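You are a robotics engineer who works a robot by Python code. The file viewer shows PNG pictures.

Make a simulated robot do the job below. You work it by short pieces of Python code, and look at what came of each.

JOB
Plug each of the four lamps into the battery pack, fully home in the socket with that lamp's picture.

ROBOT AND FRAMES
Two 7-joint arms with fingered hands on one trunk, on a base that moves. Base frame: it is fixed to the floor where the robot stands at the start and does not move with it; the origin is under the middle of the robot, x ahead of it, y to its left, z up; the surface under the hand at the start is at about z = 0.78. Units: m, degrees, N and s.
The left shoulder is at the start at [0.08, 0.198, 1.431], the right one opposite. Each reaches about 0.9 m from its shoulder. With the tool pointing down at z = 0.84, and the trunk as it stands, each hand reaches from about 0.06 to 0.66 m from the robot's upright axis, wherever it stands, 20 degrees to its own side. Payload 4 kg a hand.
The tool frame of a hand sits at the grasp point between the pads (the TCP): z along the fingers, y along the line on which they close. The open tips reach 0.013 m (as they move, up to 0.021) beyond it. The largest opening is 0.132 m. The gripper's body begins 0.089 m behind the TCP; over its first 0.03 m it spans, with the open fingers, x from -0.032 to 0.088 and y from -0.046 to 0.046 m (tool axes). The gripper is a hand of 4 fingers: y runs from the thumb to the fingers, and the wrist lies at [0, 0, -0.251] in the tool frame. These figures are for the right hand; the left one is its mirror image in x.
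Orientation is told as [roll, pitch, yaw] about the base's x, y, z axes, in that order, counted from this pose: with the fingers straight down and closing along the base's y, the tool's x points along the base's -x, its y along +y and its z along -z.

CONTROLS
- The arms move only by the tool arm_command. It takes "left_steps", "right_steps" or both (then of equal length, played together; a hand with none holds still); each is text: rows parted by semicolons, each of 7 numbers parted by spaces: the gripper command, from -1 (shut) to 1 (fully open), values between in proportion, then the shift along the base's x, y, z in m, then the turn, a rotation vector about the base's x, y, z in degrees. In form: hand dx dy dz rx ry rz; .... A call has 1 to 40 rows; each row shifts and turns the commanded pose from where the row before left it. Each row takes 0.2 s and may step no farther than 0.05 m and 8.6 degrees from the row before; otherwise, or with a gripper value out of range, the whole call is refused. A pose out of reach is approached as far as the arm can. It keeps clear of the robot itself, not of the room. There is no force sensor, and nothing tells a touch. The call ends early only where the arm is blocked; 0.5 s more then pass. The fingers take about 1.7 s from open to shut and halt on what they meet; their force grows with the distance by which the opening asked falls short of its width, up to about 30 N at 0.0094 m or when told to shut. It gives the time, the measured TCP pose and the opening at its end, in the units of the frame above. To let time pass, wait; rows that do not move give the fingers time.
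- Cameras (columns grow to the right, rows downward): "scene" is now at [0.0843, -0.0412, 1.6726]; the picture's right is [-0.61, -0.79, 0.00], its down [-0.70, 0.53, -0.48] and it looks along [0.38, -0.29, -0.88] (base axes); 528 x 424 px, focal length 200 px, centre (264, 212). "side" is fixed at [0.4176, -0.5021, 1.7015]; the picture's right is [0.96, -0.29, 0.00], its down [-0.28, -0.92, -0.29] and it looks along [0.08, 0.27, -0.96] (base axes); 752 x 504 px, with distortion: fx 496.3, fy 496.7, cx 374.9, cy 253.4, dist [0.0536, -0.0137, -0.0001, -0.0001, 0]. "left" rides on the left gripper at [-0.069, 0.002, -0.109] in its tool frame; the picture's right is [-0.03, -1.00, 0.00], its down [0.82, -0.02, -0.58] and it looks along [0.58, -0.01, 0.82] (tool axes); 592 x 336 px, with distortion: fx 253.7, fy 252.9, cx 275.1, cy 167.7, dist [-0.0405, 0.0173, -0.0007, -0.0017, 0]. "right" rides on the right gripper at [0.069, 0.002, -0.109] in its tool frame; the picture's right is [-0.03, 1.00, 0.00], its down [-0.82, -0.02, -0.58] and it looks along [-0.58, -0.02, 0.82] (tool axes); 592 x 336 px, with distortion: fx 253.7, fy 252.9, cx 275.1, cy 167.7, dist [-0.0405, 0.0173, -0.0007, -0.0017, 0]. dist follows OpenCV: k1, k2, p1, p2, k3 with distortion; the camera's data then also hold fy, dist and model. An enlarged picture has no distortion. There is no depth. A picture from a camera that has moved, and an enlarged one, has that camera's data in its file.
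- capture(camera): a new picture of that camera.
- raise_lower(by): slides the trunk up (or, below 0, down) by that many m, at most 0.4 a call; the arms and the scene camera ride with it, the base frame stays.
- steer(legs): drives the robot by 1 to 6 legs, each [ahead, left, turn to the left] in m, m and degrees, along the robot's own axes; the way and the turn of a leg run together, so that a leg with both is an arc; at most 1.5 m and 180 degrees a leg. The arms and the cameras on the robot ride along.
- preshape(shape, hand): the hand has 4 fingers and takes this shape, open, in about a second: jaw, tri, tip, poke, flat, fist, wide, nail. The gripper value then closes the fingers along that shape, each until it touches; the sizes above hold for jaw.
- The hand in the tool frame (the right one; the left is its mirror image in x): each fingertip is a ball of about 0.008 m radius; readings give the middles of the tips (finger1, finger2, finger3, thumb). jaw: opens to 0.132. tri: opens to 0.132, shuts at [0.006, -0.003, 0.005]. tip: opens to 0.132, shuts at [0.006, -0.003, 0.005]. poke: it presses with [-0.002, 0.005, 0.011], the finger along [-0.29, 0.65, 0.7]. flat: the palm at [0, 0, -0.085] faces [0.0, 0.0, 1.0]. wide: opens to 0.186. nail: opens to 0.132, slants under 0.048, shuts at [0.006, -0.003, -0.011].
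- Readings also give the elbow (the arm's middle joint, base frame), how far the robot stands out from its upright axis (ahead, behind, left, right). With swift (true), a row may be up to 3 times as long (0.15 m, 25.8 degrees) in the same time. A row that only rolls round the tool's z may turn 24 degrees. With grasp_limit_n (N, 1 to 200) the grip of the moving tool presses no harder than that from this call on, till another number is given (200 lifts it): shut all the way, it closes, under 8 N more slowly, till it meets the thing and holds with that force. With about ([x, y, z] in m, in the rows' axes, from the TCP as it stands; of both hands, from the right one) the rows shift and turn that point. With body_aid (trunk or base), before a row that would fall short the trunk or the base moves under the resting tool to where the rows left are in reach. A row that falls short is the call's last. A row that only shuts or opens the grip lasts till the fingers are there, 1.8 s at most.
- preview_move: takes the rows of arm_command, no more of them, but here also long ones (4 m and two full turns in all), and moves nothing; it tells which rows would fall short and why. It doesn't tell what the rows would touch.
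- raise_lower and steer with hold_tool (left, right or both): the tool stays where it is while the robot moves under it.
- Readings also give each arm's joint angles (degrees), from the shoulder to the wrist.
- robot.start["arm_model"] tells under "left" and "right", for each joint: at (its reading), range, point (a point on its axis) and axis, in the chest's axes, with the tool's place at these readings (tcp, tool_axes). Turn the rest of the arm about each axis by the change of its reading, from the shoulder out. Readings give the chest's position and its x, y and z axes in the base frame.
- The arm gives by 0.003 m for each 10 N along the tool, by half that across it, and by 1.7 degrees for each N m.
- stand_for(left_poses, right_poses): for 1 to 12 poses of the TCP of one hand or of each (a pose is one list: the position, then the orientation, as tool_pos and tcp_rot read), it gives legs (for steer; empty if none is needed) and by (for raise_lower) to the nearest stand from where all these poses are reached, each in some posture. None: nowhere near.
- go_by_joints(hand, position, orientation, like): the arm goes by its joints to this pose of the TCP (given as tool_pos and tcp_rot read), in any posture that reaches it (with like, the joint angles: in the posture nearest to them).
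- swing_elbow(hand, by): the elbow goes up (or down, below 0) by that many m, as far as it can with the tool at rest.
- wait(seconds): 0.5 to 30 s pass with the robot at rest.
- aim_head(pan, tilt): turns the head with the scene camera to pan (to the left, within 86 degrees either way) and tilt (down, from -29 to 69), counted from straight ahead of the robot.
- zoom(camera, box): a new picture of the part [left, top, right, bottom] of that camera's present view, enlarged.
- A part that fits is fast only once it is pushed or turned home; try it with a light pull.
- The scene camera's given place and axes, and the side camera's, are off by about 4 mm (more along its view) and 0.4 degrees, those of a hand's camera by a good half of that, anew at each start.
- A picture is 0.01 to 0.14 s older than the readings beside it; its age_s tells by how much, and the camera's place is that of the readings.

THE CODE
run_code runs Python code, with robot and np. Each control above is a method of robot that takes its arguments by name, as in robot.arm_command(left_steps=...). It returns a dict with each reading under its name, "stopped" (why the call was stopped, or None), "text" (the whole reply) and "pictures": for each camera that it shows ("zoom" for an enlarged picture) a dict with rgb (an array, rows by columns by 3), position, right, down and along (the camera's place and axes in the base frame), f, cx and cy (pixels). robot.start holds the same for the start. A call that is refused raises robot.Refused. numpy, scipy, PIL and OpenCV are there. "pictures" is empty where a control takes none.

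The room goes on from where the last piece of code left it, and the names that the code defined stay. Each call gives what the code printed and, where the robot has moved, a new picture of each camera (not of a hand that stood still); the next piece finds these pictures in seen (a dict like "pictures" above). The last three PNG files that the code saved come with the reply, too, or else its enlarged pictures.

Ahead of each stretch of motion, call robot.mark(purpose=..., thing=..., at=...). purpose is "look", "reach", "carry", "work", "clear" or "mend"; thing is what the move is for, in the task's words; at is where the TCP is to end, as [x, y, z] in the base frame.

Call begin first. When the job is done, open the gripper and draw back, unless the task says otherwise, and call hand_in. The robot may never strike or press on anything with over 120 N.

Request:
begin()

```text
The code runs in /workdir/runs/start0.
time_s: 0.0
left_tool_pos: [0.3898, -0.0158, 1.0451]
left_tcp_rot: [0.0, 0.0, 0.0]
left_grip_width: 0.1318
left_shape: jaw
left_fingertips: [[-0.0179, 0.0734, 0.0053], [0.0181, 0.0738, 0.0055], [0.0177, -0.0741, 0.0044], [-0.0183, -0.0736, 0.0049]]
left_joint angles: [-34.7, -22.3, 70.6, 68.7, 109.6, 159.8, -125.7]
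left_elbow: [0.1497, 0.1486, 1.1893]
right_tool_pos: [0.3124, -0.3379, 1.0058]
right_tcp_rot: [0.0, -0.2, 0.1]
right_grip_width: 0.1315
right_shape: jaw
right_fingertips: [[0.0179, 0.0745, 0.0054], [-0.0181, 0.0739, 0.0051], [-0.0178, -0.0741, 0.0053], [0.0182, -0.0747, 0.005]]
right_joint angles: [31.2, -40.9, 59.9, 96.9, 67.1, -156.1, -54.1]
right_elbow: [0.0594, -0.1884, 1.1565]
trunk travel left (down, up): [-0.84, 0.0]
robot x, y, heading: [-0.0016, 0.0018, 0.1]
stands out: [0.483, 0.275, 0.314, 0.42]
chest position: [0.0018, -0.0013, 1.4302]
chest axes: [[1.0, 0.0, -0.0011], [0.0, 1.0, 0.0007], [0.0011, -0.0007, 1.0]]
head pan, tilt: [-37.4, 61.1]
at 0 s; pictures: scene, right, left, side
```

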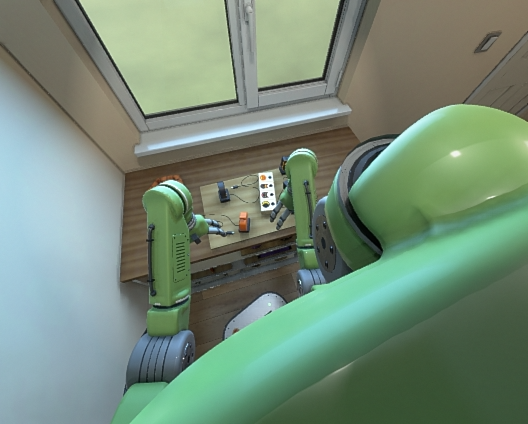

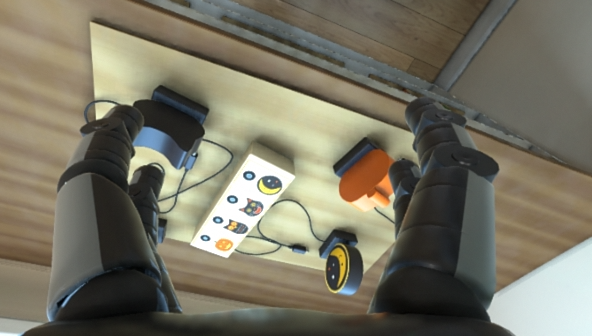

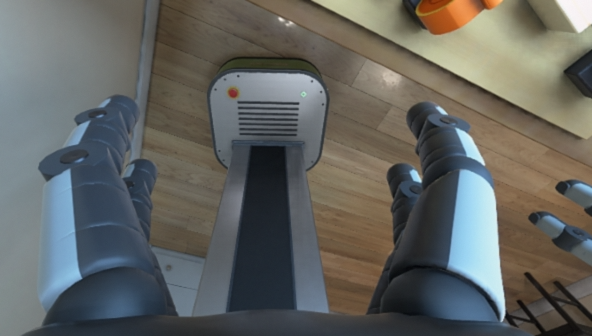

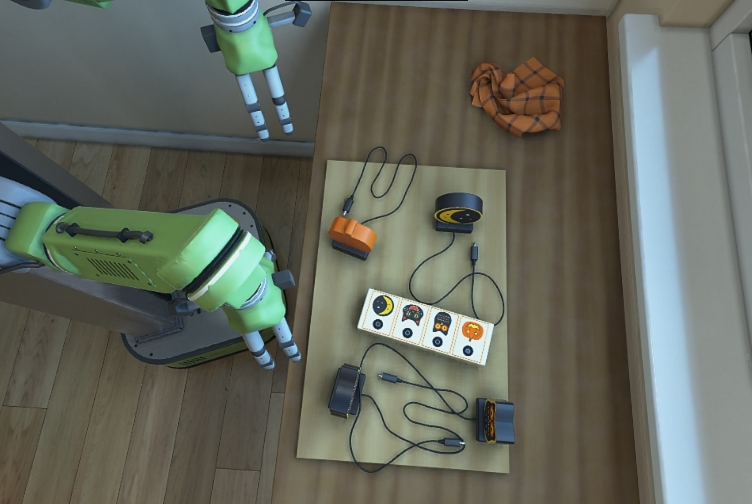

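```python
import numpy as np, cv2, json
from PIL import Image
print(robot.start.keys())
for k,v in robot.start['pictures'].items():
    print(k,{a:(b if a!='rgb' else b.shape) for a,b in v.items()})
print(robot.start['arm_model'])
z1=robot.zoom(camera='side',box=[290,130,530,290])
z2=robot.zoom(camera='side',box=[330,270,510,390])
z3=robot.zoom(camera='side',box=[300,330,530,485])
print({a:(b if a!='rgb' else b.shape) for a,b in z1['pictures']['zoom'].items()})
```

```text
dict_keys(['stopped', 'text', 'time_s', 'left_tool_pos', 'left_tcp_rot', 'left_grip_width', 'left_shape', 'left_fingertips', 'left_joint angles', 'left_elbow', 'right_tool_pos', 'right_tcp_rot', 'right_grip_width', 'right_shape', 'right_fingertips', 'right_joint angles', 'right_elbow', 'trunk travel left (down, up)', 'robot x, y, heading', 'stands out', 'chest position', 'chest axes', 'head pan, tilt', 'pictures', 'arm_model'])
scene {'position': array([ 0.0843, -0.0412,  1.6726]), 'right': array([-6.068e-01, -7.949e-01,  1.000e-04]), 'down': array([-0.6962,  0.5314, -0.4826]), 'along': array([ 0.3836, -0.2929, -0.8758]), 'f': 200.4, 'cx': 264.0, 'cy': 212.0, 'age_s': 0.045, 'rgb': (424, 528, 3)}
right {'position': array([ 0.2412, -0.3362,  1.1158]), 'right': array([ 2.570e-02,  9.997e-01, -8.000e-04]), 'down': array([ 0.8146, -0.0205,  0.5796]), 'along': array([ 0.5794, -0.0155, -0.8149]), 'f': 253.7, 'cx': 275.1, 'cy': 167.7, 'fy': 252.9, 'dist': array([-0.0405,  0.0173, -0.0007, -0.0017,  0.    ]), 'model': 'radial', 'age_s': 0.04, 'rgb': (336, 592, 3)}
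left {'position': array([ 0.4567, -0.0146,  1.1532]), 'right': array([ 0.025 , -0.9997, -0.0014]), 'down': array([-0.8147, -0.0212,  0.5795]), 'along': array([-0.5794, -0.0134, -0.8149]), 'f': 253.7, 'cx': 275.1, 'cy': 167.7, 'fy': 252.9, 'dist': array([-0.0405,  0.0173, -0.0007, -0.0017,  0.    ]), 'model': 'radial', 'age_s': 0.037, 'rgb': (336, 592, 3)}
side {'position': array([ 0.4176, -0.5021,  1.7015]), 'right': array([ 0.9564, -0.2921,  0.    ]), 'down': array([-0.2799, -0.9167, -0.2852]), 'along': array([ 0.0833,  0.2728, -0.9585]), 'f': 496.3, 'cx': 374.9, 'cy': 253.4, 'fy': 496.7, 'dist': array([ 0.0536, -0.0137, -0.0001, -0.0001,  0.    ]), 'model': 'radial', 'age_s': 0.056, 'rgb': (504, 752, 3)}
{'left': {'at': [-34.73, -22.28, 70.58, 68.68, 109.6, 159.81, -125.67], 'range': [[-107.0, 107.0], [-66.0, 124.0], [-26.0, 95.0], [2.0, 147.0], [-164.0, 164.0], [-164.0, 164.0], [-172.0, 172.0]], 'point': [[0.0783, 0.1985, 0.1001], [0.0785, 0.1985, 0.0001], [0.0263, 0.2347, -0.1554], [0.1491, 0.1495, -0.24], [0.2341, 0.0906, -0.2277], [0.3859, -0.0146, -0.1333], [0.386, -0.0147, -0.2033]], 'axis': [[-0.0011, 0.0007, 1.0], [-0.5697, -0.8219, -0.0001], [-0.5697, -0.8219, -0.0001], [-0.5697, -0.8219, -0.0001], [-0.7319, 0.5074, -0.4549], [-0.5056, 0.7038, 0.499], [-0.0011, 0.0009, 1.0]], 'slides': [False, False, False, False, False, False, False], 'tcp': [0.3862, -0.0148, -0.3847], 'tool_axes': [[-1.0, -0.0003, -0.0011], [-0.0003, 1.0, -0.0008], [0.0011, -0.0009, -1.0]]}, 'right': {'at': [31.16, -40.91, 59.93, 96.91, 67.08, -156.11, -54.05], 'range': [[-107.0, 107.0], [-66.0, 124.0], [-26.0, 95.0], [2.0, 147.0], [-164.0, 164.0], [-164.0, 164.0], [-172.0, 172.0]], 'point': [[0.0783, -0.1965, 0.1004], [0.0785, -0.1966, 0.0004], [-0.0155, -0.1398, -0.1267], [0.0606, -0.1858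, -0.2736], [0.1492, -0.2394, -0.2632], [0.3088, -0.3359, -0.1722], [0.309, -0.336, -0.2422]], 'axis': [[0.0011, -0.0007, -1.0], [-0.5174, -0.8558, 0.0], [-0.5174, -0.8558, 0.0], [-0.5174, -0.8558, 0.0], [0.7691, -0.465, 0.4385], [0.5095, -0.7021, -0.4975], [0.0031, -0.0016, -1.0]], 'slides': [False, False, False, False, False, False, False], 'tcp': [0.3096, -0.3363, -0.4235], 'tool_axes': [[-1.0, 0.0005, -0.0031], [0.0005, 1.0, -0.0016], [0.0031, -0.0016, -1.0]]}}
{'position': array([ 0.4176, -0.5021,  1.7015]), 'right': array([ 0.9564, -0.2921,  0.    ]), 'down': array([-0.2799, -0.9167, -0.2852]), 'along': array([ 0.0833,  0.2728, -0.9585]), 'f': 1561.4, 'cx': 266.5, 'cy': 387.3, 'age_s': 0.056, 'rgb': (503, 752, 3)}
at 0 s; pictures: 002_zoom.png, 003_zoom.png, 004_zoom.png
```

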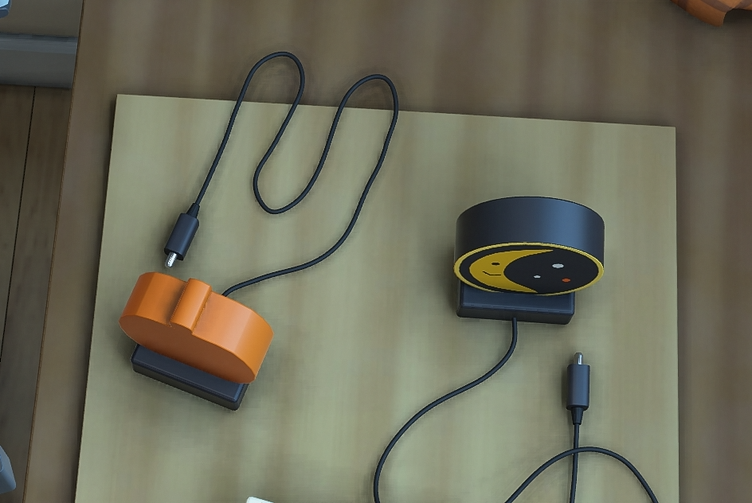

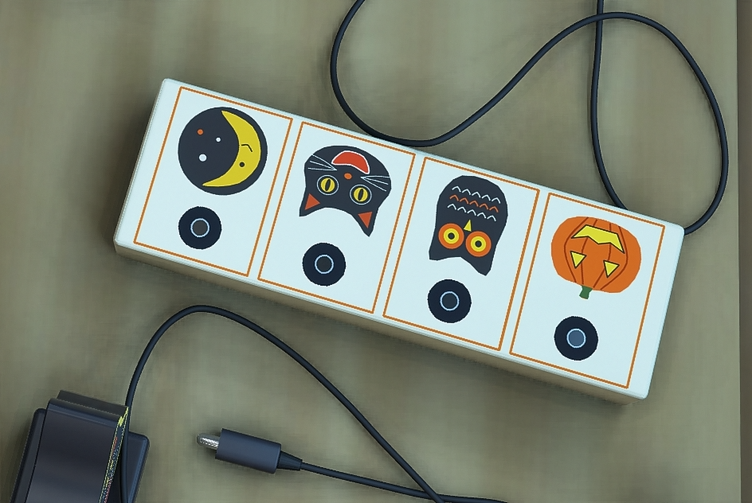

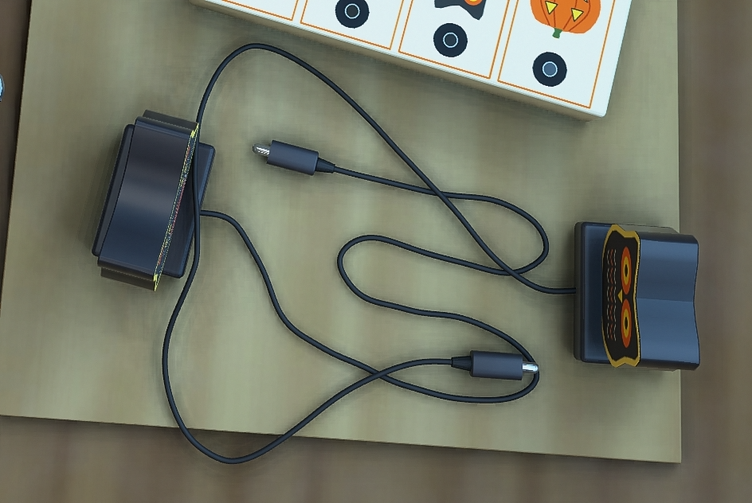

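```python
z4=robot.zoom(camera='side',box=[320,335,420,435])
z5=robot.zoom(camera='side',box=[395,370,495,470])
z6=robot.zoom(camera='side',box=[400,225,520,340])
```

```text
at 0 s; pictures: 005_zoom.png, 006_zoom.png, 007_zoom.png
```

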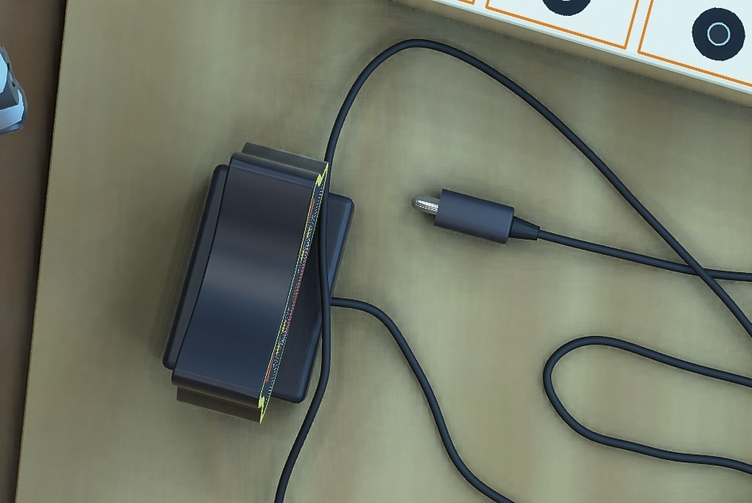

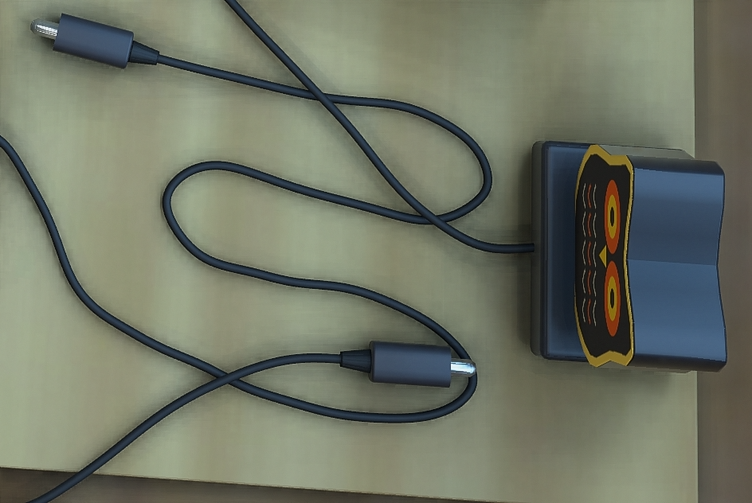

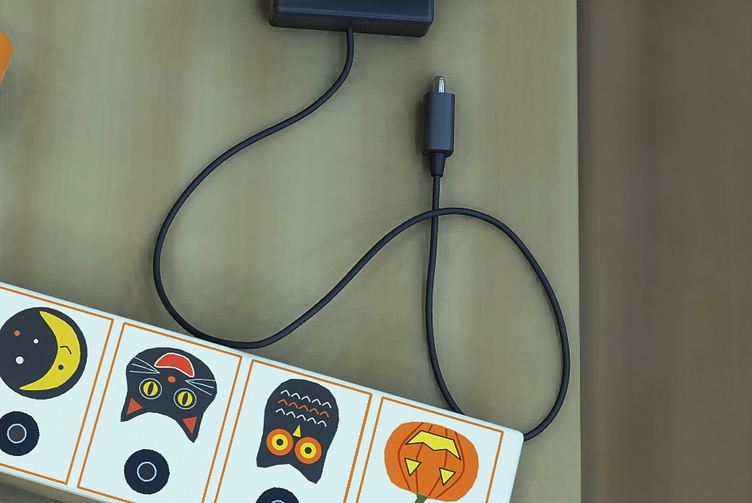

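```python
r1=robot.zoom(camera='right',box=[70,60,250,260])
r2=robot.zoom(camera='right',box=[180,120,420,300])
s1=robot.zoom(camera='scene',box=[195,160,305,250])
```

```text
at 0 s; pictures: 008_zoom.png, 009_zoom.png, 010_zoom.png
```

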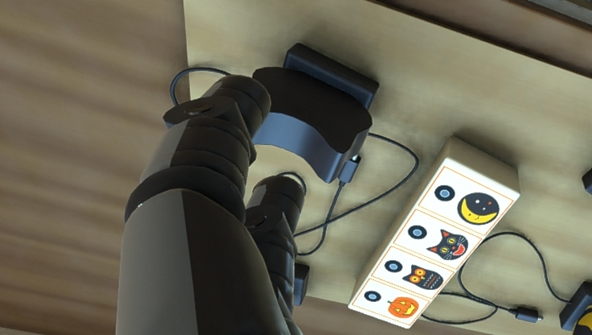

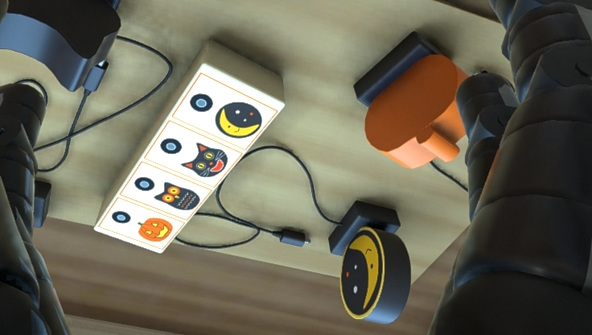

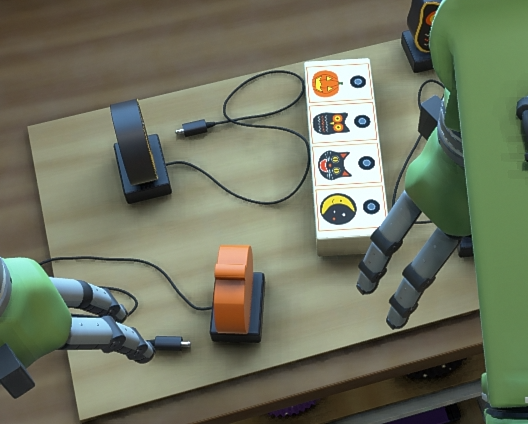

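```python
from scipy.spatial.transform import Rotation as Rot
def ray(p,u,v):
    if 'dist' in p and p.get('dist') is not None:
        K=np.array([[p['f'],0,p['cx']],[0,p.get('fy',p['f']),p['cy']],[0,0,1]])
        x,y=cv2.undistortPoints(np.array([[[u,v]]],float),K,np.array(p['dist'],float))[0,0]
    else:
        x=(u-p['cx'])/p['f'];y=(v-p['cy'])/p.get('fy',p['f'])
    d=x*np.array(p['right'])+y*np.array(p['down'])+np.array(p['along'])
    return np.array(p['position']),d/np.linalg.norm(d)
def onz(p,u,v,z):
    o,d=ray(p,u,v); return o+d*(z-o[2])/d[2]
def tri(obs):
    A=np.zeros((3,3));b=np.zeros(3);R=[]
    for p,u,v in obs:
        o,d=ray(p,u,v);M=np.eye(3)-np.outer(d,d);A+=M;b+=M@o;R.append((o,M))
    X=np.linalg.solve(A,b)
    return X,[float(np.linalg.norm(M@(X-o))) for o,M in R]
def proj(p,X):
    X=np.atleast_2d(np.array(X,float))-np.array(p['position'])
    c=np.stack([X@np.array(p['right']),X@np.array(p['down']),X@np.array(p['along'])],1)
    K=np.array([[p['f'],0,p['cx']],[0,p.get('fy',p['f']),p['cy']],[0,0,1]])
    d=np.array(p['dist'],float) if p.get('dist') is not None else np.zeros(5)
    return cv2.projectPoints(c,np.zeros(3),np.zeros(3),K,d)[0][:,0]
np.set_printoptions(precision=4,suppress=True,linewidth=150)
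P=lambda r:r['pictures']['zoom']
S={'moon':[(200,228),(201,102),(371,206)],'cat':[(324,264),(171,146),(367,163)],'owl':[(449,301),(145,184),(362,122)],'pump':[(576,338),(121,218),(358,81)]}
for k,(a,b,c) in S.items():
    print(k,tri([(P(z2),*a),(P(r2),*b),(P(s1),*c)]),tri([(P(z2),*a),(P(r2),*b)])[0])
# board corners
print('corner',tri([(P(z1),676,127),(P(s1),28,126)]),tri([(P(z1),117,95),(P(s1),81,419)]))
print('moon tip',tri([(P(z1),579,353),(P(s1),176,132),(P(r2),310,241)]))
print('pump tip',tri([(P(z1),170,266),(P(s1),190,343)]))
pm=robot.zoom(camera='side',box=[454,236,494,270])
pp=robot.zoom(camera='side',box=[328,188,368,224])
pc=robot.zoom(camera='side',box=[372,362,412,392])
```

```text
moon (array([ 0.4599, -0.3807,  0.832 ]), [0.0010855307295561858, 0.004077063599223781, 0.00430261297530361]) [ 0.4604 -0.3792  0.8255]
cat (array([ 0.505 , -0.4102,  0.8319]), [0.0011501738526040238, 0.00391758624764312, 0.004382932762122846]) [ 0.5058 -0.4087  0.8263]
owl (array([ 0.5505, -0.4395,  0.8312]), [0.0009009110880405494, 0.003836062037738089, 0.0044963321578011875]) [ 0.551  -0.4382  0.8265]
pump (array([ 0.5958, -0.4695,  0.8325]), [0.0013995251701387804, 0.0043514930172717636, 0.005438336473871848]) [ 0.5962 -0.4681  0.8276]
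corner (array([ 0.7963, -0.1552,  0.7986]), [0.0014207020588643678, 0.001420702058864516]) (array([ 0.4622, -0.0281,  0.7939]), [0.000428182578025404, 0.00042818257802549383])
moon tip (array([ 0.6851, -0.2804,  0.7966]), [0.0013123120093409546, 0.0051122857878247675, 0.004223294742386504])
pump tip (array([ 0.4618, -0.154 ,  0.8015]), [6.461392957682597e-05, 6.461392957688122e-05])
at 0 s; pictures: 011_zoom.png, 012_zoom.png, 013_zoom.png
```

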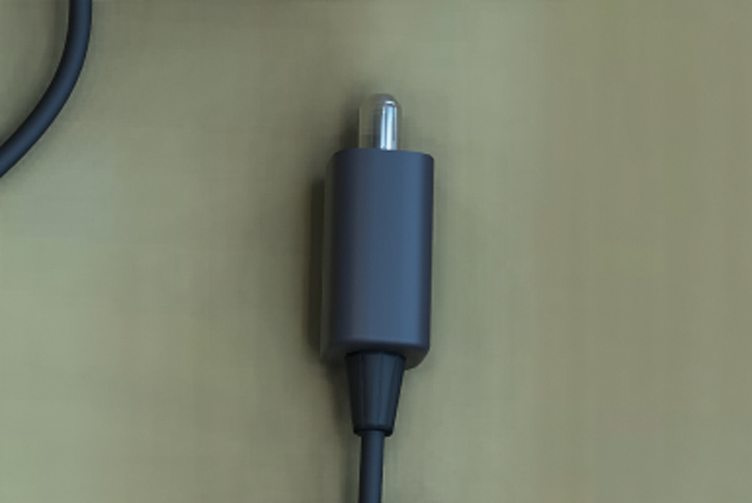

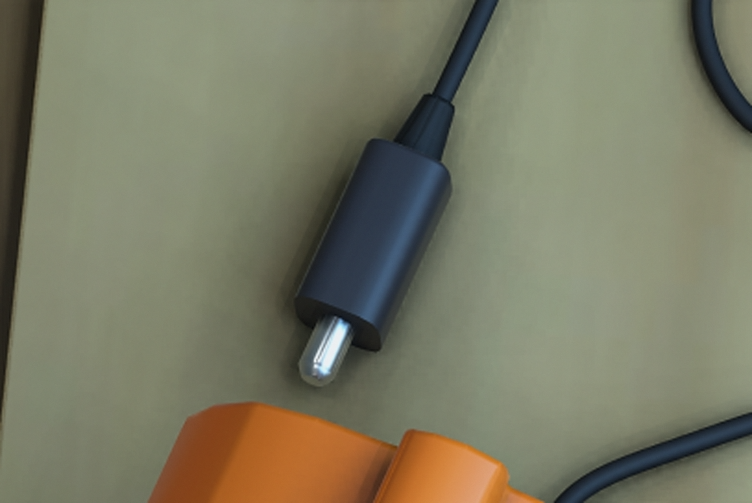

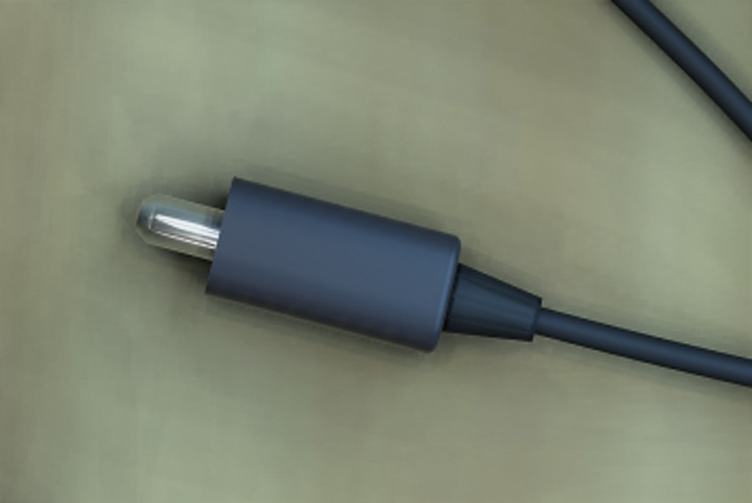

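```python
po=robot.zoom(camera='side',box=[432,427,472,457])
so=robot.zoom(camera='side',box=[420,328,484,366])
pr=robot.zoom(camera='right',box=[278,234,322,262])
for n,z,pts in [('moon',pm,[(381,93),(381,155),(377,358),(372,433),(327,250),(432,250),(359,125),(403,125)]),
                ('pump',pp,[(313,385),(338,322),(411,157),(438,97),(331,217),(420,258)]),
                ('cat',pc,[(136,214),(220,235),(448,296),(538,319),(345,207),(317,322),(192,203),(180,254)])]:
    X=np.array([onz(P(z),*q,0.797) for q in pts]);print(n);print(X)
    print('pin',np.linalg.norm(X[0]-X[1]),'body',np.linalg.norm(X[1]-X[2]),'relief',np.linalg.norm(X[2]-X[3]),'w',np.linalg.norm(X[4]-X[5]), np.linalg.norm(X[-1]-X[-2]))
    d=X[0]-X[3];print('dir',np.degrees(np.arctan2(d[1],d[0])))
```

```text
moon
[[ 0.6843 -0.2789  0.797 ]
 [ 0.6814 -0.2868  0.797 ]
 [ 0.6715 -0.3122  0.797 ]
 [ 0.6674 -0.3214  0.797 ]
 [ 0.6703 -0.2968  0.797 ]
 [ 0.6832 -0.3007  0.797 ]
 [ 0.6801 -0.2822  0.797 ]
 [ 0.6855 -0.2839  0.797 ]]
pin 0.00840198099119956 body 0.02724986158191743 relief 0.009999169216270472 w 0.013473530392464234 0.0056747510234809164
dir 68.32113473646655
pump
[[ 0.4603 -0.1534  0.797 ]
 [ 0.4662 -0.1455  0.797 ]
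 [ 0.4828 -0.1247  0.797 ]
 [ 0.489  -0.1171  0.797 ]
 [ 0.4696 -0.1301  0.797 ]
 [ 0.4798 -0.1396  0.797 ]]
pin 0.009913224802063962 body 0.026594140807851743 relief 0.00979056515899356 w 0.013936762412688276 0.013936762412688276
dir -128.21408328921763
cat
[[ 0.4346 -0.4594  0.797 ]
 [ 0.4428 -0.4642  0.797 ]
 [ 0.4648 -0.4777  0.797 ]
 [ 0.4735 -0.483   0.797 ]
 [ 0.4568 -0.4654  0.797 ]
 [ 0.4502 -0.4762  0.797 ]
 [ 0.4409 -0.4601  0.797 ]
 [ 0.438  -0.4649  0.797 ]]
pin 0.009489936117371964 body 0.025787765613489402 relief 0.010122956927531155 w 0.012655187202015259 0.005607804628963501
dir 148.75428264423627
at 0 s; pictures: 014_zoom.png, 015_zoom.png, 016_zoom.png
```

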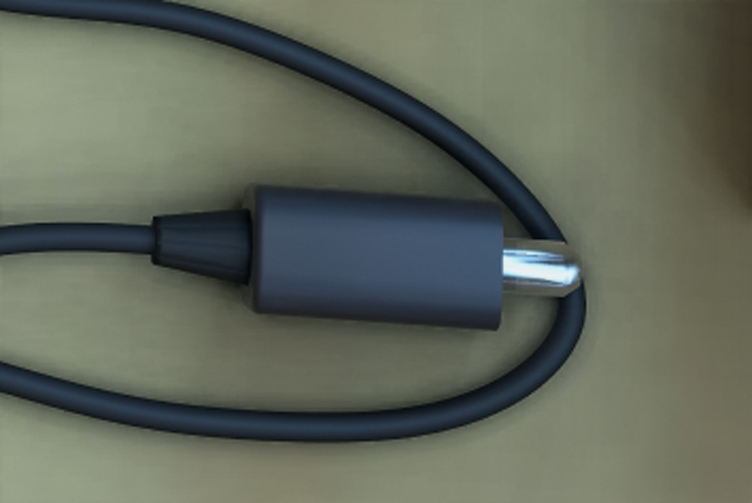

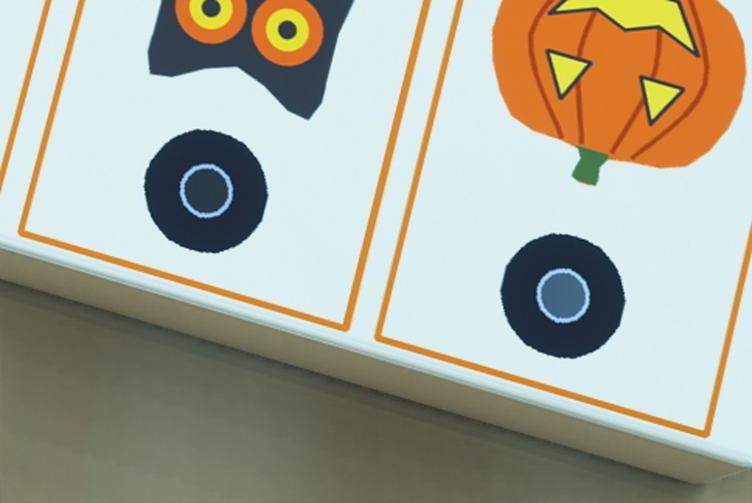

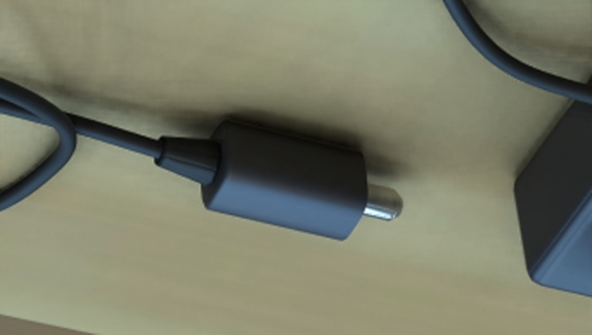

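```python
h1=robot.zoom(camera='side',box=[170,0,340,150])
h2=robot.zoom(camera='side',box=[170,230,340,390])
h3=robot.zoom(camera='scene',box=[170,195,250,255])
for n,q in [('edgeN',(330,2)),('edgeS',(272,503))]: print(n,onz(robot.start['pictures']['side'],*q,0.78))
# pack corners
print([onz(P(z2),*q,0.827) for q in [(164,79),(685,227),(646,399),(114,244)]])
print('pack bottom corner', tri([(P(r2),207,38),(P(z2),116,254)]))
print('pack top corner', tri([(P(r2),201,64),(P(z2),114,244),(P(s1),389,232)]),tri([(P(r2),201,64),(P(z2),114,244)]))
print('pack top corner', tri([(P(r2),285,104),(P(z2),164,79),(P(s1),317,238)]),tri([(P(r2),285,104),(P(z2),164,79)]))
rp=robot.start['pictures']['right'];sp=robot.start['pictures']['side']
print('board corner',tri([(rp,90,20),(P(z3),-5,414)]), tri([(rp,90,20),(sp,297,458)]))
print('board corner',tri([(rp,363,274),(sp,506,170)]))
```

```text
edgeN [0.5732 0.3526 0.78  ]
edgeS [ 0.2074 -0.6041  0.78  ]
[array([ 0.4646, -0.3132,  0.827 ]), array([ 0.6559, -0.4382,  0.827 ]), array([ 0.6153, -0.4998,  0.827 ]), array([ 0.424 , -0.3748,  0.827 ])]
pack bottom corner (array([ 0.4237, -0.3742,  0.7886]), [0.0005705043487897859, 0.0005705043487897044])
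pack top corner (array([ 0.4239, -0.3766,  0.8334]), [0.0035547985563466108, 0.0008493282122864998, 0.0036970761315388042]) (array([ 0.4237, -0.3756,  0.8277]), [0.0007306633579946775, 0.0007306633579947407])
pack top corner (array([ 0.4643, -0.3147,  0.8305]), [0.0035733947246435124, 0.0007448020725467408, 0.0037221751702479914]) (array([ 0.4646, -0.3129,  0.8246]), [0.00025031941334933375, 0.00025031941334932773])
board corner (array([ 0.2644, -0.55  ,  0.7823]), [0.0014934455058058117, 0.0014934455058057234]) (array([ 0.2635, -0.55  ,  0.7828]), [0.0006220751263941827, 0.0006220751263943377])
board corner (array([ 0.8071, -0.1418,  0.7712]), [0.003490016550050116, 0.0034900165500501537])
at 0 s; pictures: 017_zoom.png, 018_zoom.png, 019_zoom.png
```

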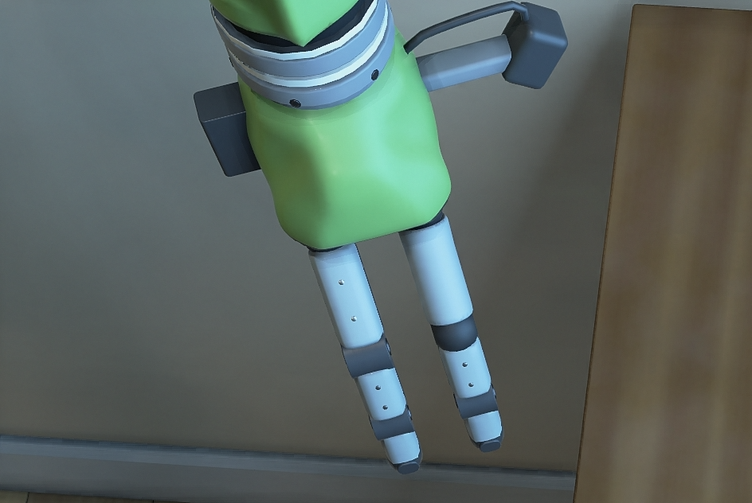

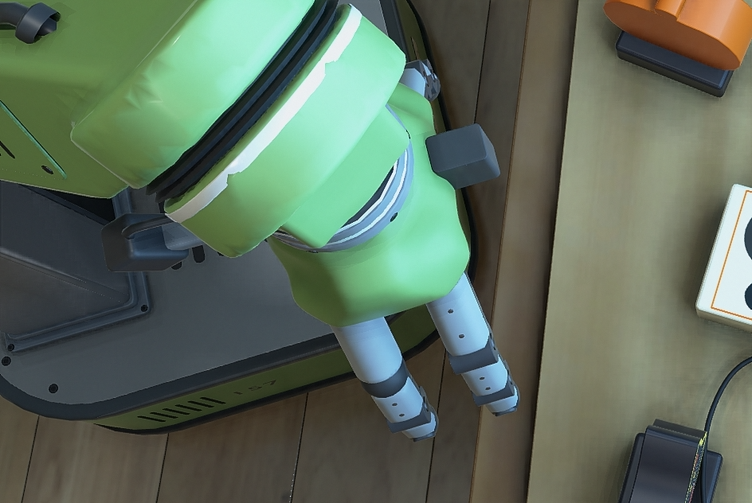

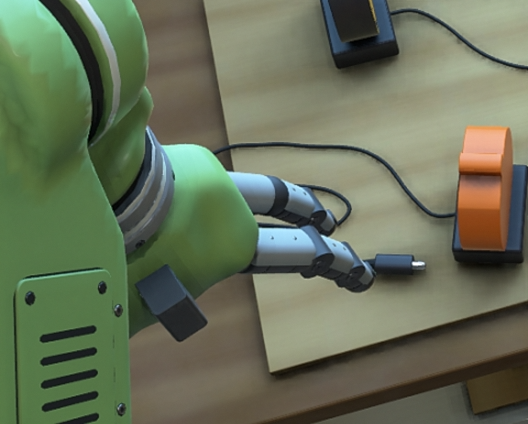

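```python
R0=np.array([[-1,0,0],[0,1,0],[0,0,-1.]])
def Rtool(rpy): return Rot.from_euler('xyz',rpy,degrees=True).as_matrix()@R0
def rpy_of(R): return Rot.from_matrix(R@R0.T).as_euler('xyz',degrees=True)
def pose(r,h): return np.array(r[h+'_tool_pos']),Rtool(r[h+'_tcp_rot'])
def draw(p,pts,img=None,col=(255,0,0),lab=None):
    img=p['rgb'].copy() if img is None else img
    for i,q in enumerate(proj(p,pts)):
        if np.abs(q).max()<5000:
            cv2.circle(img,tuple(int(round(x)) for x in q),2,col,-1)
            if lab: cv2.putText(img,lab[i],(int(q[0])+3,int(q[1])-3),0,0.35,col,1)
    return img
st=robot.start
pL,RL=pose(st,'left');pR,RR=pose(st,'right')
pts=[(x,0,z) for x in (-.09,-.06,-.03,0,.03,.06,.09) for z in (0,-.05,-.1,-.15,-.2,-.25)]
lab=['%d,%d'%(round(a*100),round(c*100)) for a,b,c in pts]
im=draw(P(h1),pL+np.array(pts)@RL.T,lab=lab)
im=draw(P(h1),pL+np.array(st['left_fingertips'])@RL.T,im,(0,255,255))
im=draw(P(h1),[st['pictures']['left']['position']],im,(255,255,0))
Image.fromarray(im).save('a.png')
im=draw(P(h2),pR+np.array(pts)@RR.T,lab=lab)
im=draw(P(h2),pR+np.array(st['right_fingertips'])@RR.T,im,(0,255,255))
im=draw(P(h2),[st['pictures']['right']['position']],im,(255,255,0))
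Image.fromarray(im).save('b.png')
im=draw(P(h3),pL+np.array(pts)@RL.T,lab=lab)
im=draw(P(h3),pL+np.array(st['left_fingertips'])@RL.T,im,(0,255,255))
Image.fromarray(im).save('c.png')
```

```text
at 0 s; pictures: a.png, b.png, c.png
```

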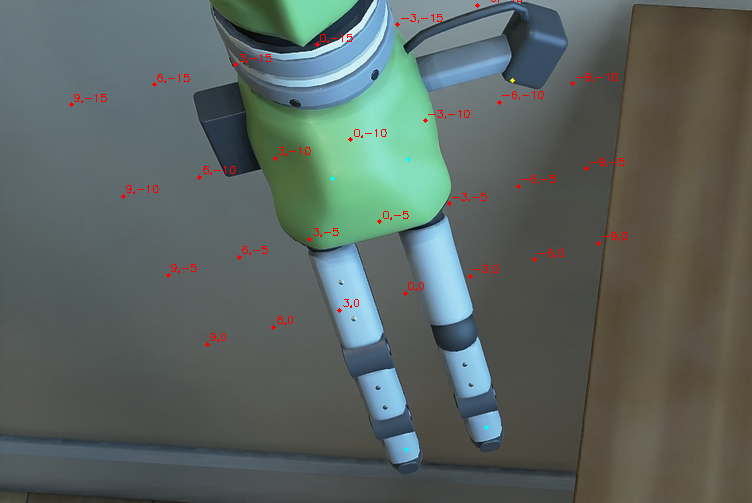

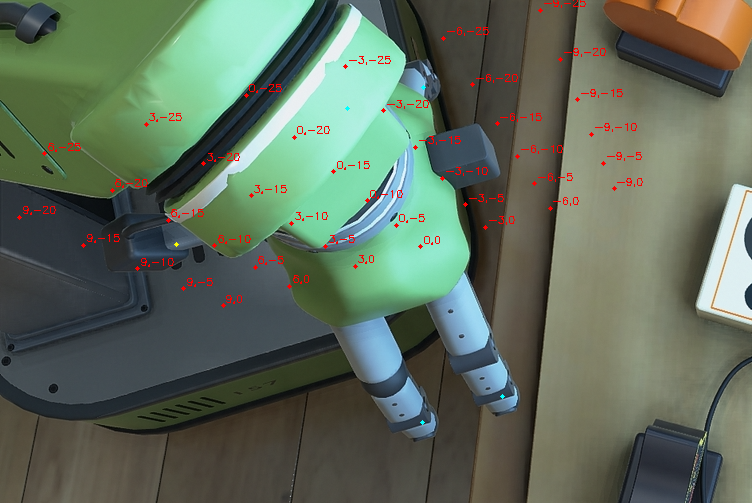

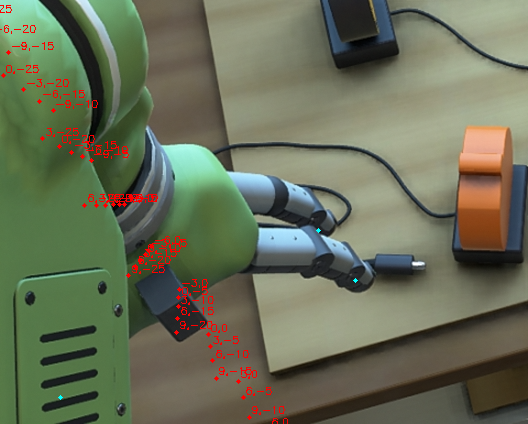

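```python
robot.mark(purpose='reach',thing='plug of the owl lamp',at=[0.55,-0.63,0.80])
r=robot.preshape(shape='tip',hand='right')
print(r['text'])
h4=robot.zoom(camera='side',box=[170,230,340,390])
```

```text
time_s: 0.9
left_tool_pos: [0.3901, -0.0159, 1.0455]
left_tcp_rot: [0.1, 0.0, 0.0]
left_grip_width: 0.1318
left_shape: jaw
left_fingertips: [[-0.0179, 0.0734, 0.0053], [0.0181, 0.0738, 0.0055], [0.0177, -0.0741, 0.0044], [-0.0183, -0.0736, 0.0049]]
left_joint angles: [-34.7, -22.2, 70.8, 68.4, 109.5, 159.9, -125.8]
left_elbow: [0.1544, 0.1483, 1.1903]
right_tool_pos: [0.3126, -0.3379, 1.0062]
right_tcp_rot: [0.0, -0.1, 0.1]
right_grip_width: 0.1315
right_shape: tip
right_fingertips: [[0.0179, 0.0745, 0.0054], [-0.0181, 0.0739, 0.0051], [-0.0178, -0.0741, 0.0053], [0.0182, -0.0747, 0.005]]
right_joint angles: [31.1, -40.9, 60.2, 96.7, 67.2, -156.3, -53.9]
right_elbow: [0.0594, -0.1884, 1.1565]
trunk travel left (down, up): [-0.84, 0.0]
robot x, y, heading: [-0.0016, 0.0018, 0.1]
stands out: [0.484, 0.275, 0.314, 0.42]
chest position: [0.0018, -0.0012, 1.4302]
chest axes: [[1.0, 0.0, -0.0011], [0.0, 1.0, 0.0007], [0.0011, -0.0007, 1.0]]
head pan, tilt: [-37.4, 61.1]
at 1 s; pictures: scene, side, 021_zoom.png
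```

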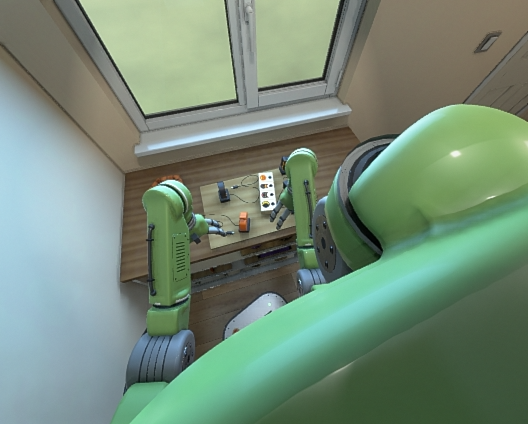

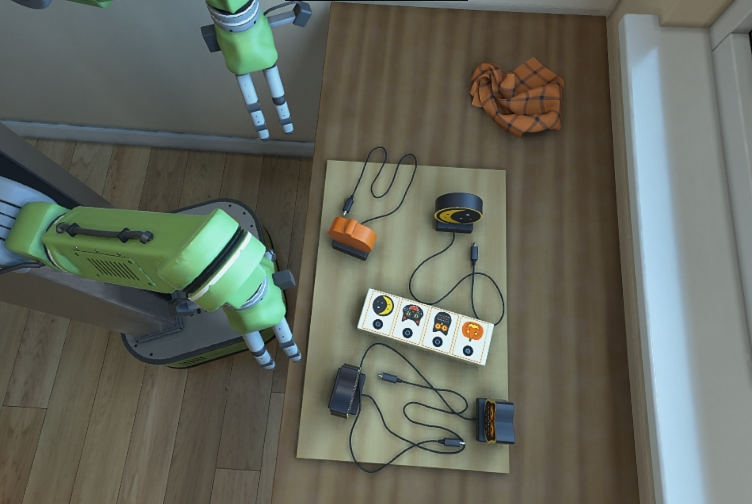

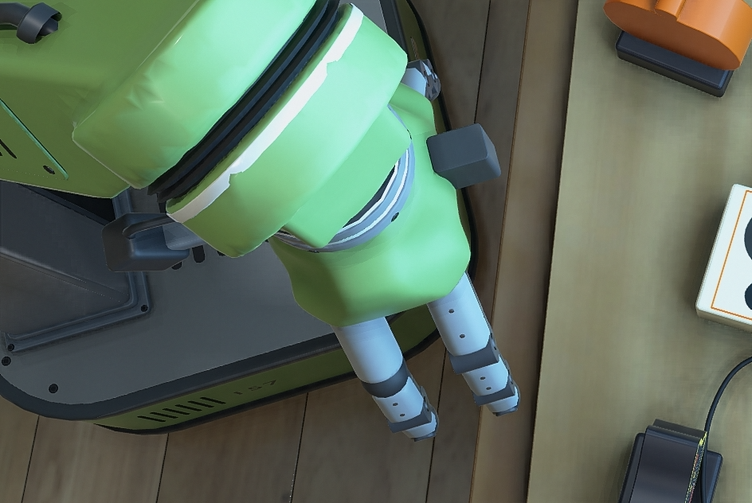

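```python
from scipy.optimize import least_squares
AM=robot.start['arm_model']
def fk(h,q,chest=None,full=False):
    m=AM[h];R=np.eye(3);t=np.zeros(3);pts=[];axs=[]
    for i in range(7):
        a=np.array(m['axis'][i]);a=a/np.linalg.norm(a);p=np.array(m['point'][i])
        pts.append(R@p+t);axs.append(R@a)
        Ri=Rot.from_rotvec(a*np.radians(q[i]-m['at'][i])).as_matrix()
        t=R@(p-Ri@p)+t;R=R@Ri
    p=R@np.array(m['tcp'])+t;Rt=R@np.array(m['tool_axes']).T
    if chest is not None:
        c,C=chest;p=c+C@p;Rt=C@Rt;pts=[c+C@x for x in pts];axs=[C@x for x in axs]
    return (p,Rt,np.array(pts),np.array(axs)) if full else (p,Rt)
def chest_of(r): return np.array(r['chest position']),np.array(r['chest axes']).T
print(fk('right',r['right_joint angles'],chest_of(r)))
# lamp points
print('pumpkin stem',tri([(P(z1),190,327),(P(r2),448,161),(P(s1),250,271)]))
print('moon orange star',tri([(P(z1),566,281),(P(r2),347,273)]),'white',tri([(P(z1),558,266),(P(r2),357,276)]))
print('cat ear',tri([(P(z4),327,162),(P(r1),340,184)]), tri([(P(z4),320,176),(P(r1),340,184)]), tri([(P(z4),233,154),(P(r1),338,153)]))
s2=robot.zoom(camera='scene',box=[210,170,250,210])
s3=robot.zoom(camera='scene',box=[265,150,305,190])
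r3=robot.zoom(camera='right',box=[120,75,230,185])
```

```text
(array([ 0.3115, -0.3375,  1.0069]), array([[-1.    , -0.0005,  0.0017],
       [-0.0005,  1.    , -0.0016],
       [-0.0017, -0.0016, -1.    ]]))
pumpkin stem (array([ 0.4517, -0.2231,  0.9009]), [0.008573828099799298, 0.008576018699332824, 0.006075297373555176])
moon orange star (array([ 0.6814, -0.2445,  0.8346]), [6.043129505652992e-05, 6.0431295056499644e-05]) white (array([ 0.6785, -0.2356,  0.84  ]), [0.0001651670183551458, 0.00016516701835514368])
cat ear (array([ 0.4106, -0.4443,  0.8792]), [0.0003035394936380286, 0.00030353949363810714]) (array([ 0.4087, -0.4459,  0.8799]), [0.0021014308684649628, 0.0021014308684650126]) (array([ 0.3819, -0.4352,  0.8865]), [0.002099417091438749, 0.0020994170914385804])
at 1 s; pictures: 023_zoom.png, 024_zoom.png, 025_zoom.png
```

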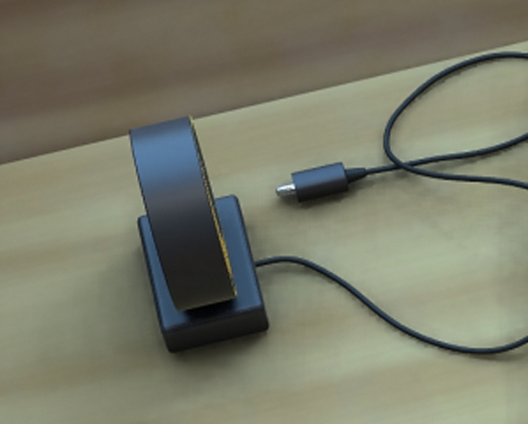

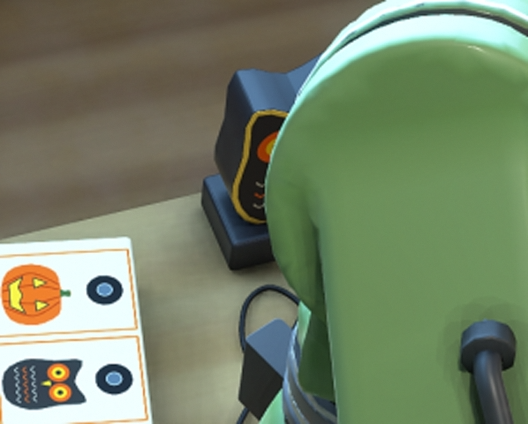

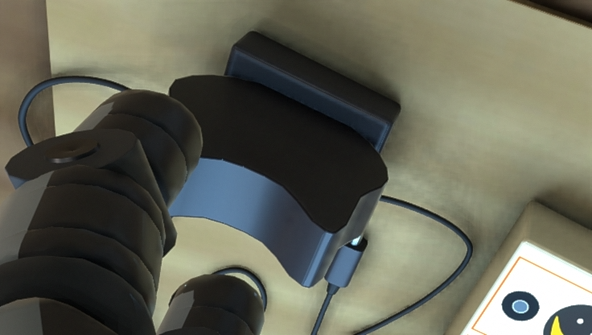

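```python
lp=robot.start['pictures']['left'];sc=robot.start['pictures']['scene']
print('estop',tri([(lp,233,93),(sc,238,330)]))
b1=robot.zoom(camera='scene',box=[180,235,320,350])
b2=robot.zoom(camera='side',box=[90,170,330,400])
def ortho(p,z,x0=0.25,x1=0.85,y0=-0.78,y1=0.05,s=1200):
    xs=np.arange(x0,x1,1/s);ys=np.arange(y1,y0,-1/s)
    X,Y=np.meshgrid(xs,ys);uv=proj(p,np.stack([X.ravel(),Y.ravel(),np.full(X.size,z)],1)).reshape(*X.shape,2).astype(np.float32)
    im=cv2.remap(p['rgb'],uv[...,0],uv[...,1],cv2.INTER_CUBIC)
    for x in np.arange(np.ceil(x0*10)/10,x1,0.1):
        u=int((x-x0)*s);cv2.line(im,(u,0),(u,im.shape[0]),(255,255,255),1);cv2.putText(im,'%.1f'%x,(u+2,12),0,0.45,(255,255,0),1)
    for y in np.arange(np.ceil(y0*10)/10,y1,0.1):
        v=int((y1-y)*s);cv2.line(im,(0,v),(im.shape[1],v),(255,255,255),1);cv2.putText(im,'%.1f'%y,(2,v-2),0,0.45,(255,255,0),1)
    return im
zz=robot.zoom(camera='side',box=[280,130,540,490])
Image.fromarray(ortho(robot.start['pictures']['side'],0.79)).save('map.png')
Image.fromarray(P(b1)['rgb']).save('b1.png');Image.fromarray(P(b2)['rgb']).save('b2.png')
```

```text
estop (array([0.1491, 0.1178, 0.2694]), [0.010137703464343095, 0.010137703464343104])
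at 1 s; pictures: map.png, b1.png, b2.png
```

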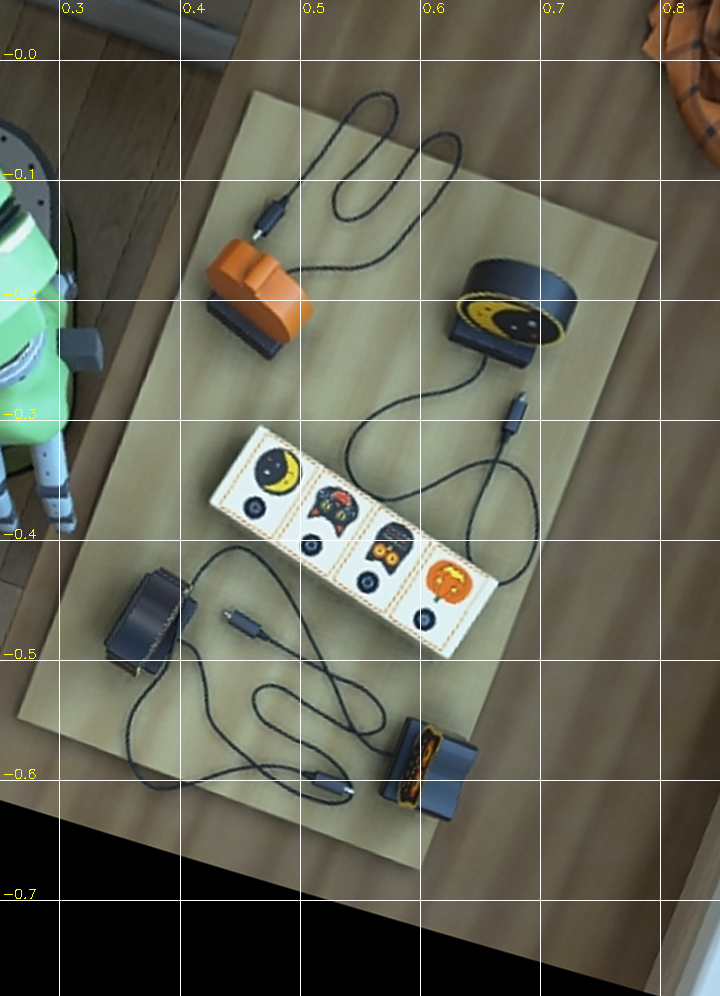

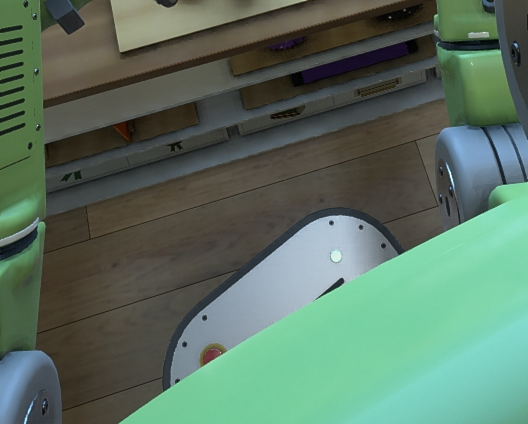

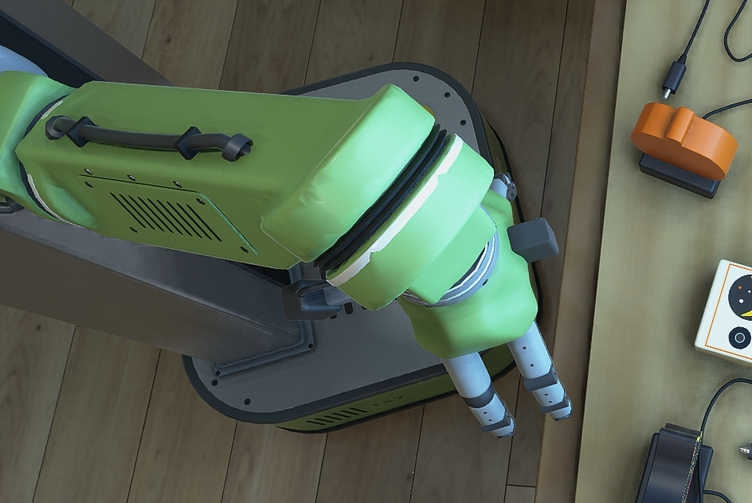

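```python
for q in [(395,62),(470,90),(500,170),(500,330),(300,420),(215,410),(185,360)]:
    print(q,onz(P(b2),*q,0.26))
for q in [(165,380),(185,320),(300,220),(340,208),(400,250)]:
    print(q,onz(P(b1),*q,0.26))
n=np.array([.934,-.357,0])
for q in [(50,217),(440,100)]:
    X=onz(P(b1),*q,0.0);print('shelf foot',X,X@n)
for q in [(48,98),(300,25)]:
    X=onz(P(b1),*q,0.78);print('top edge',X,X@n)
X=np.array([onz(P(po),*q,0.793) for q in [(584,270),(502,266),(254,248),(155,240)]]);print(X, np.degrees(np.arctan2(*(X[0]-X[3])[[1,0]])))
```

```text
(395, 62) [0.1342 0.2207 0.26  ]
(470, 90) [0.2267 0.1478 0.26  ]
(500, 170) [0.2396 0.0201 0.26  ]
(500, 330) [ 0.1878 -0.1961  0.26  ]
(300, 420) [-0.0871 -0.2343  0.26  ]
(215, 410) [-0.1902 -0.1895  0.26  ]
(185, 360) [-0.2174 -0.1137  0.26  ]
(165, 380) [0.1674 0.2023 0.26  ]
(185, 320) [0.2199 0.1306 0.26  ]
(300, 220) [ 0.2279 -0.116   0.26  ]
(340, 208) [ 0.2004 -0.1849  0.26  ]
(400, 250) [ 0.0829 -0.2256  0.26  ]
shelf foot [0.579  0.2859 0.    ] 0.4387462454691677
shelf foot [ 0.2645 -0.5343  0.    ] 0.43779378937864655
top edge [0.471  0.0722 0.78  ] 0.41408525879907737
top edge [ 0.3603 -0.2269  0.78  ] 0.41749388696219586
[[ 0.545  -0.6104  0.793 ]
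 [ 0.5368 -0.6075  0.793 ]
 [ 0.5121 -0.5981  0.793 ]
 [ 0.5023 -0.5942  0.793 ]] -20.747606380574176
at 1 s; pictures: none, as the robot has not moved
```

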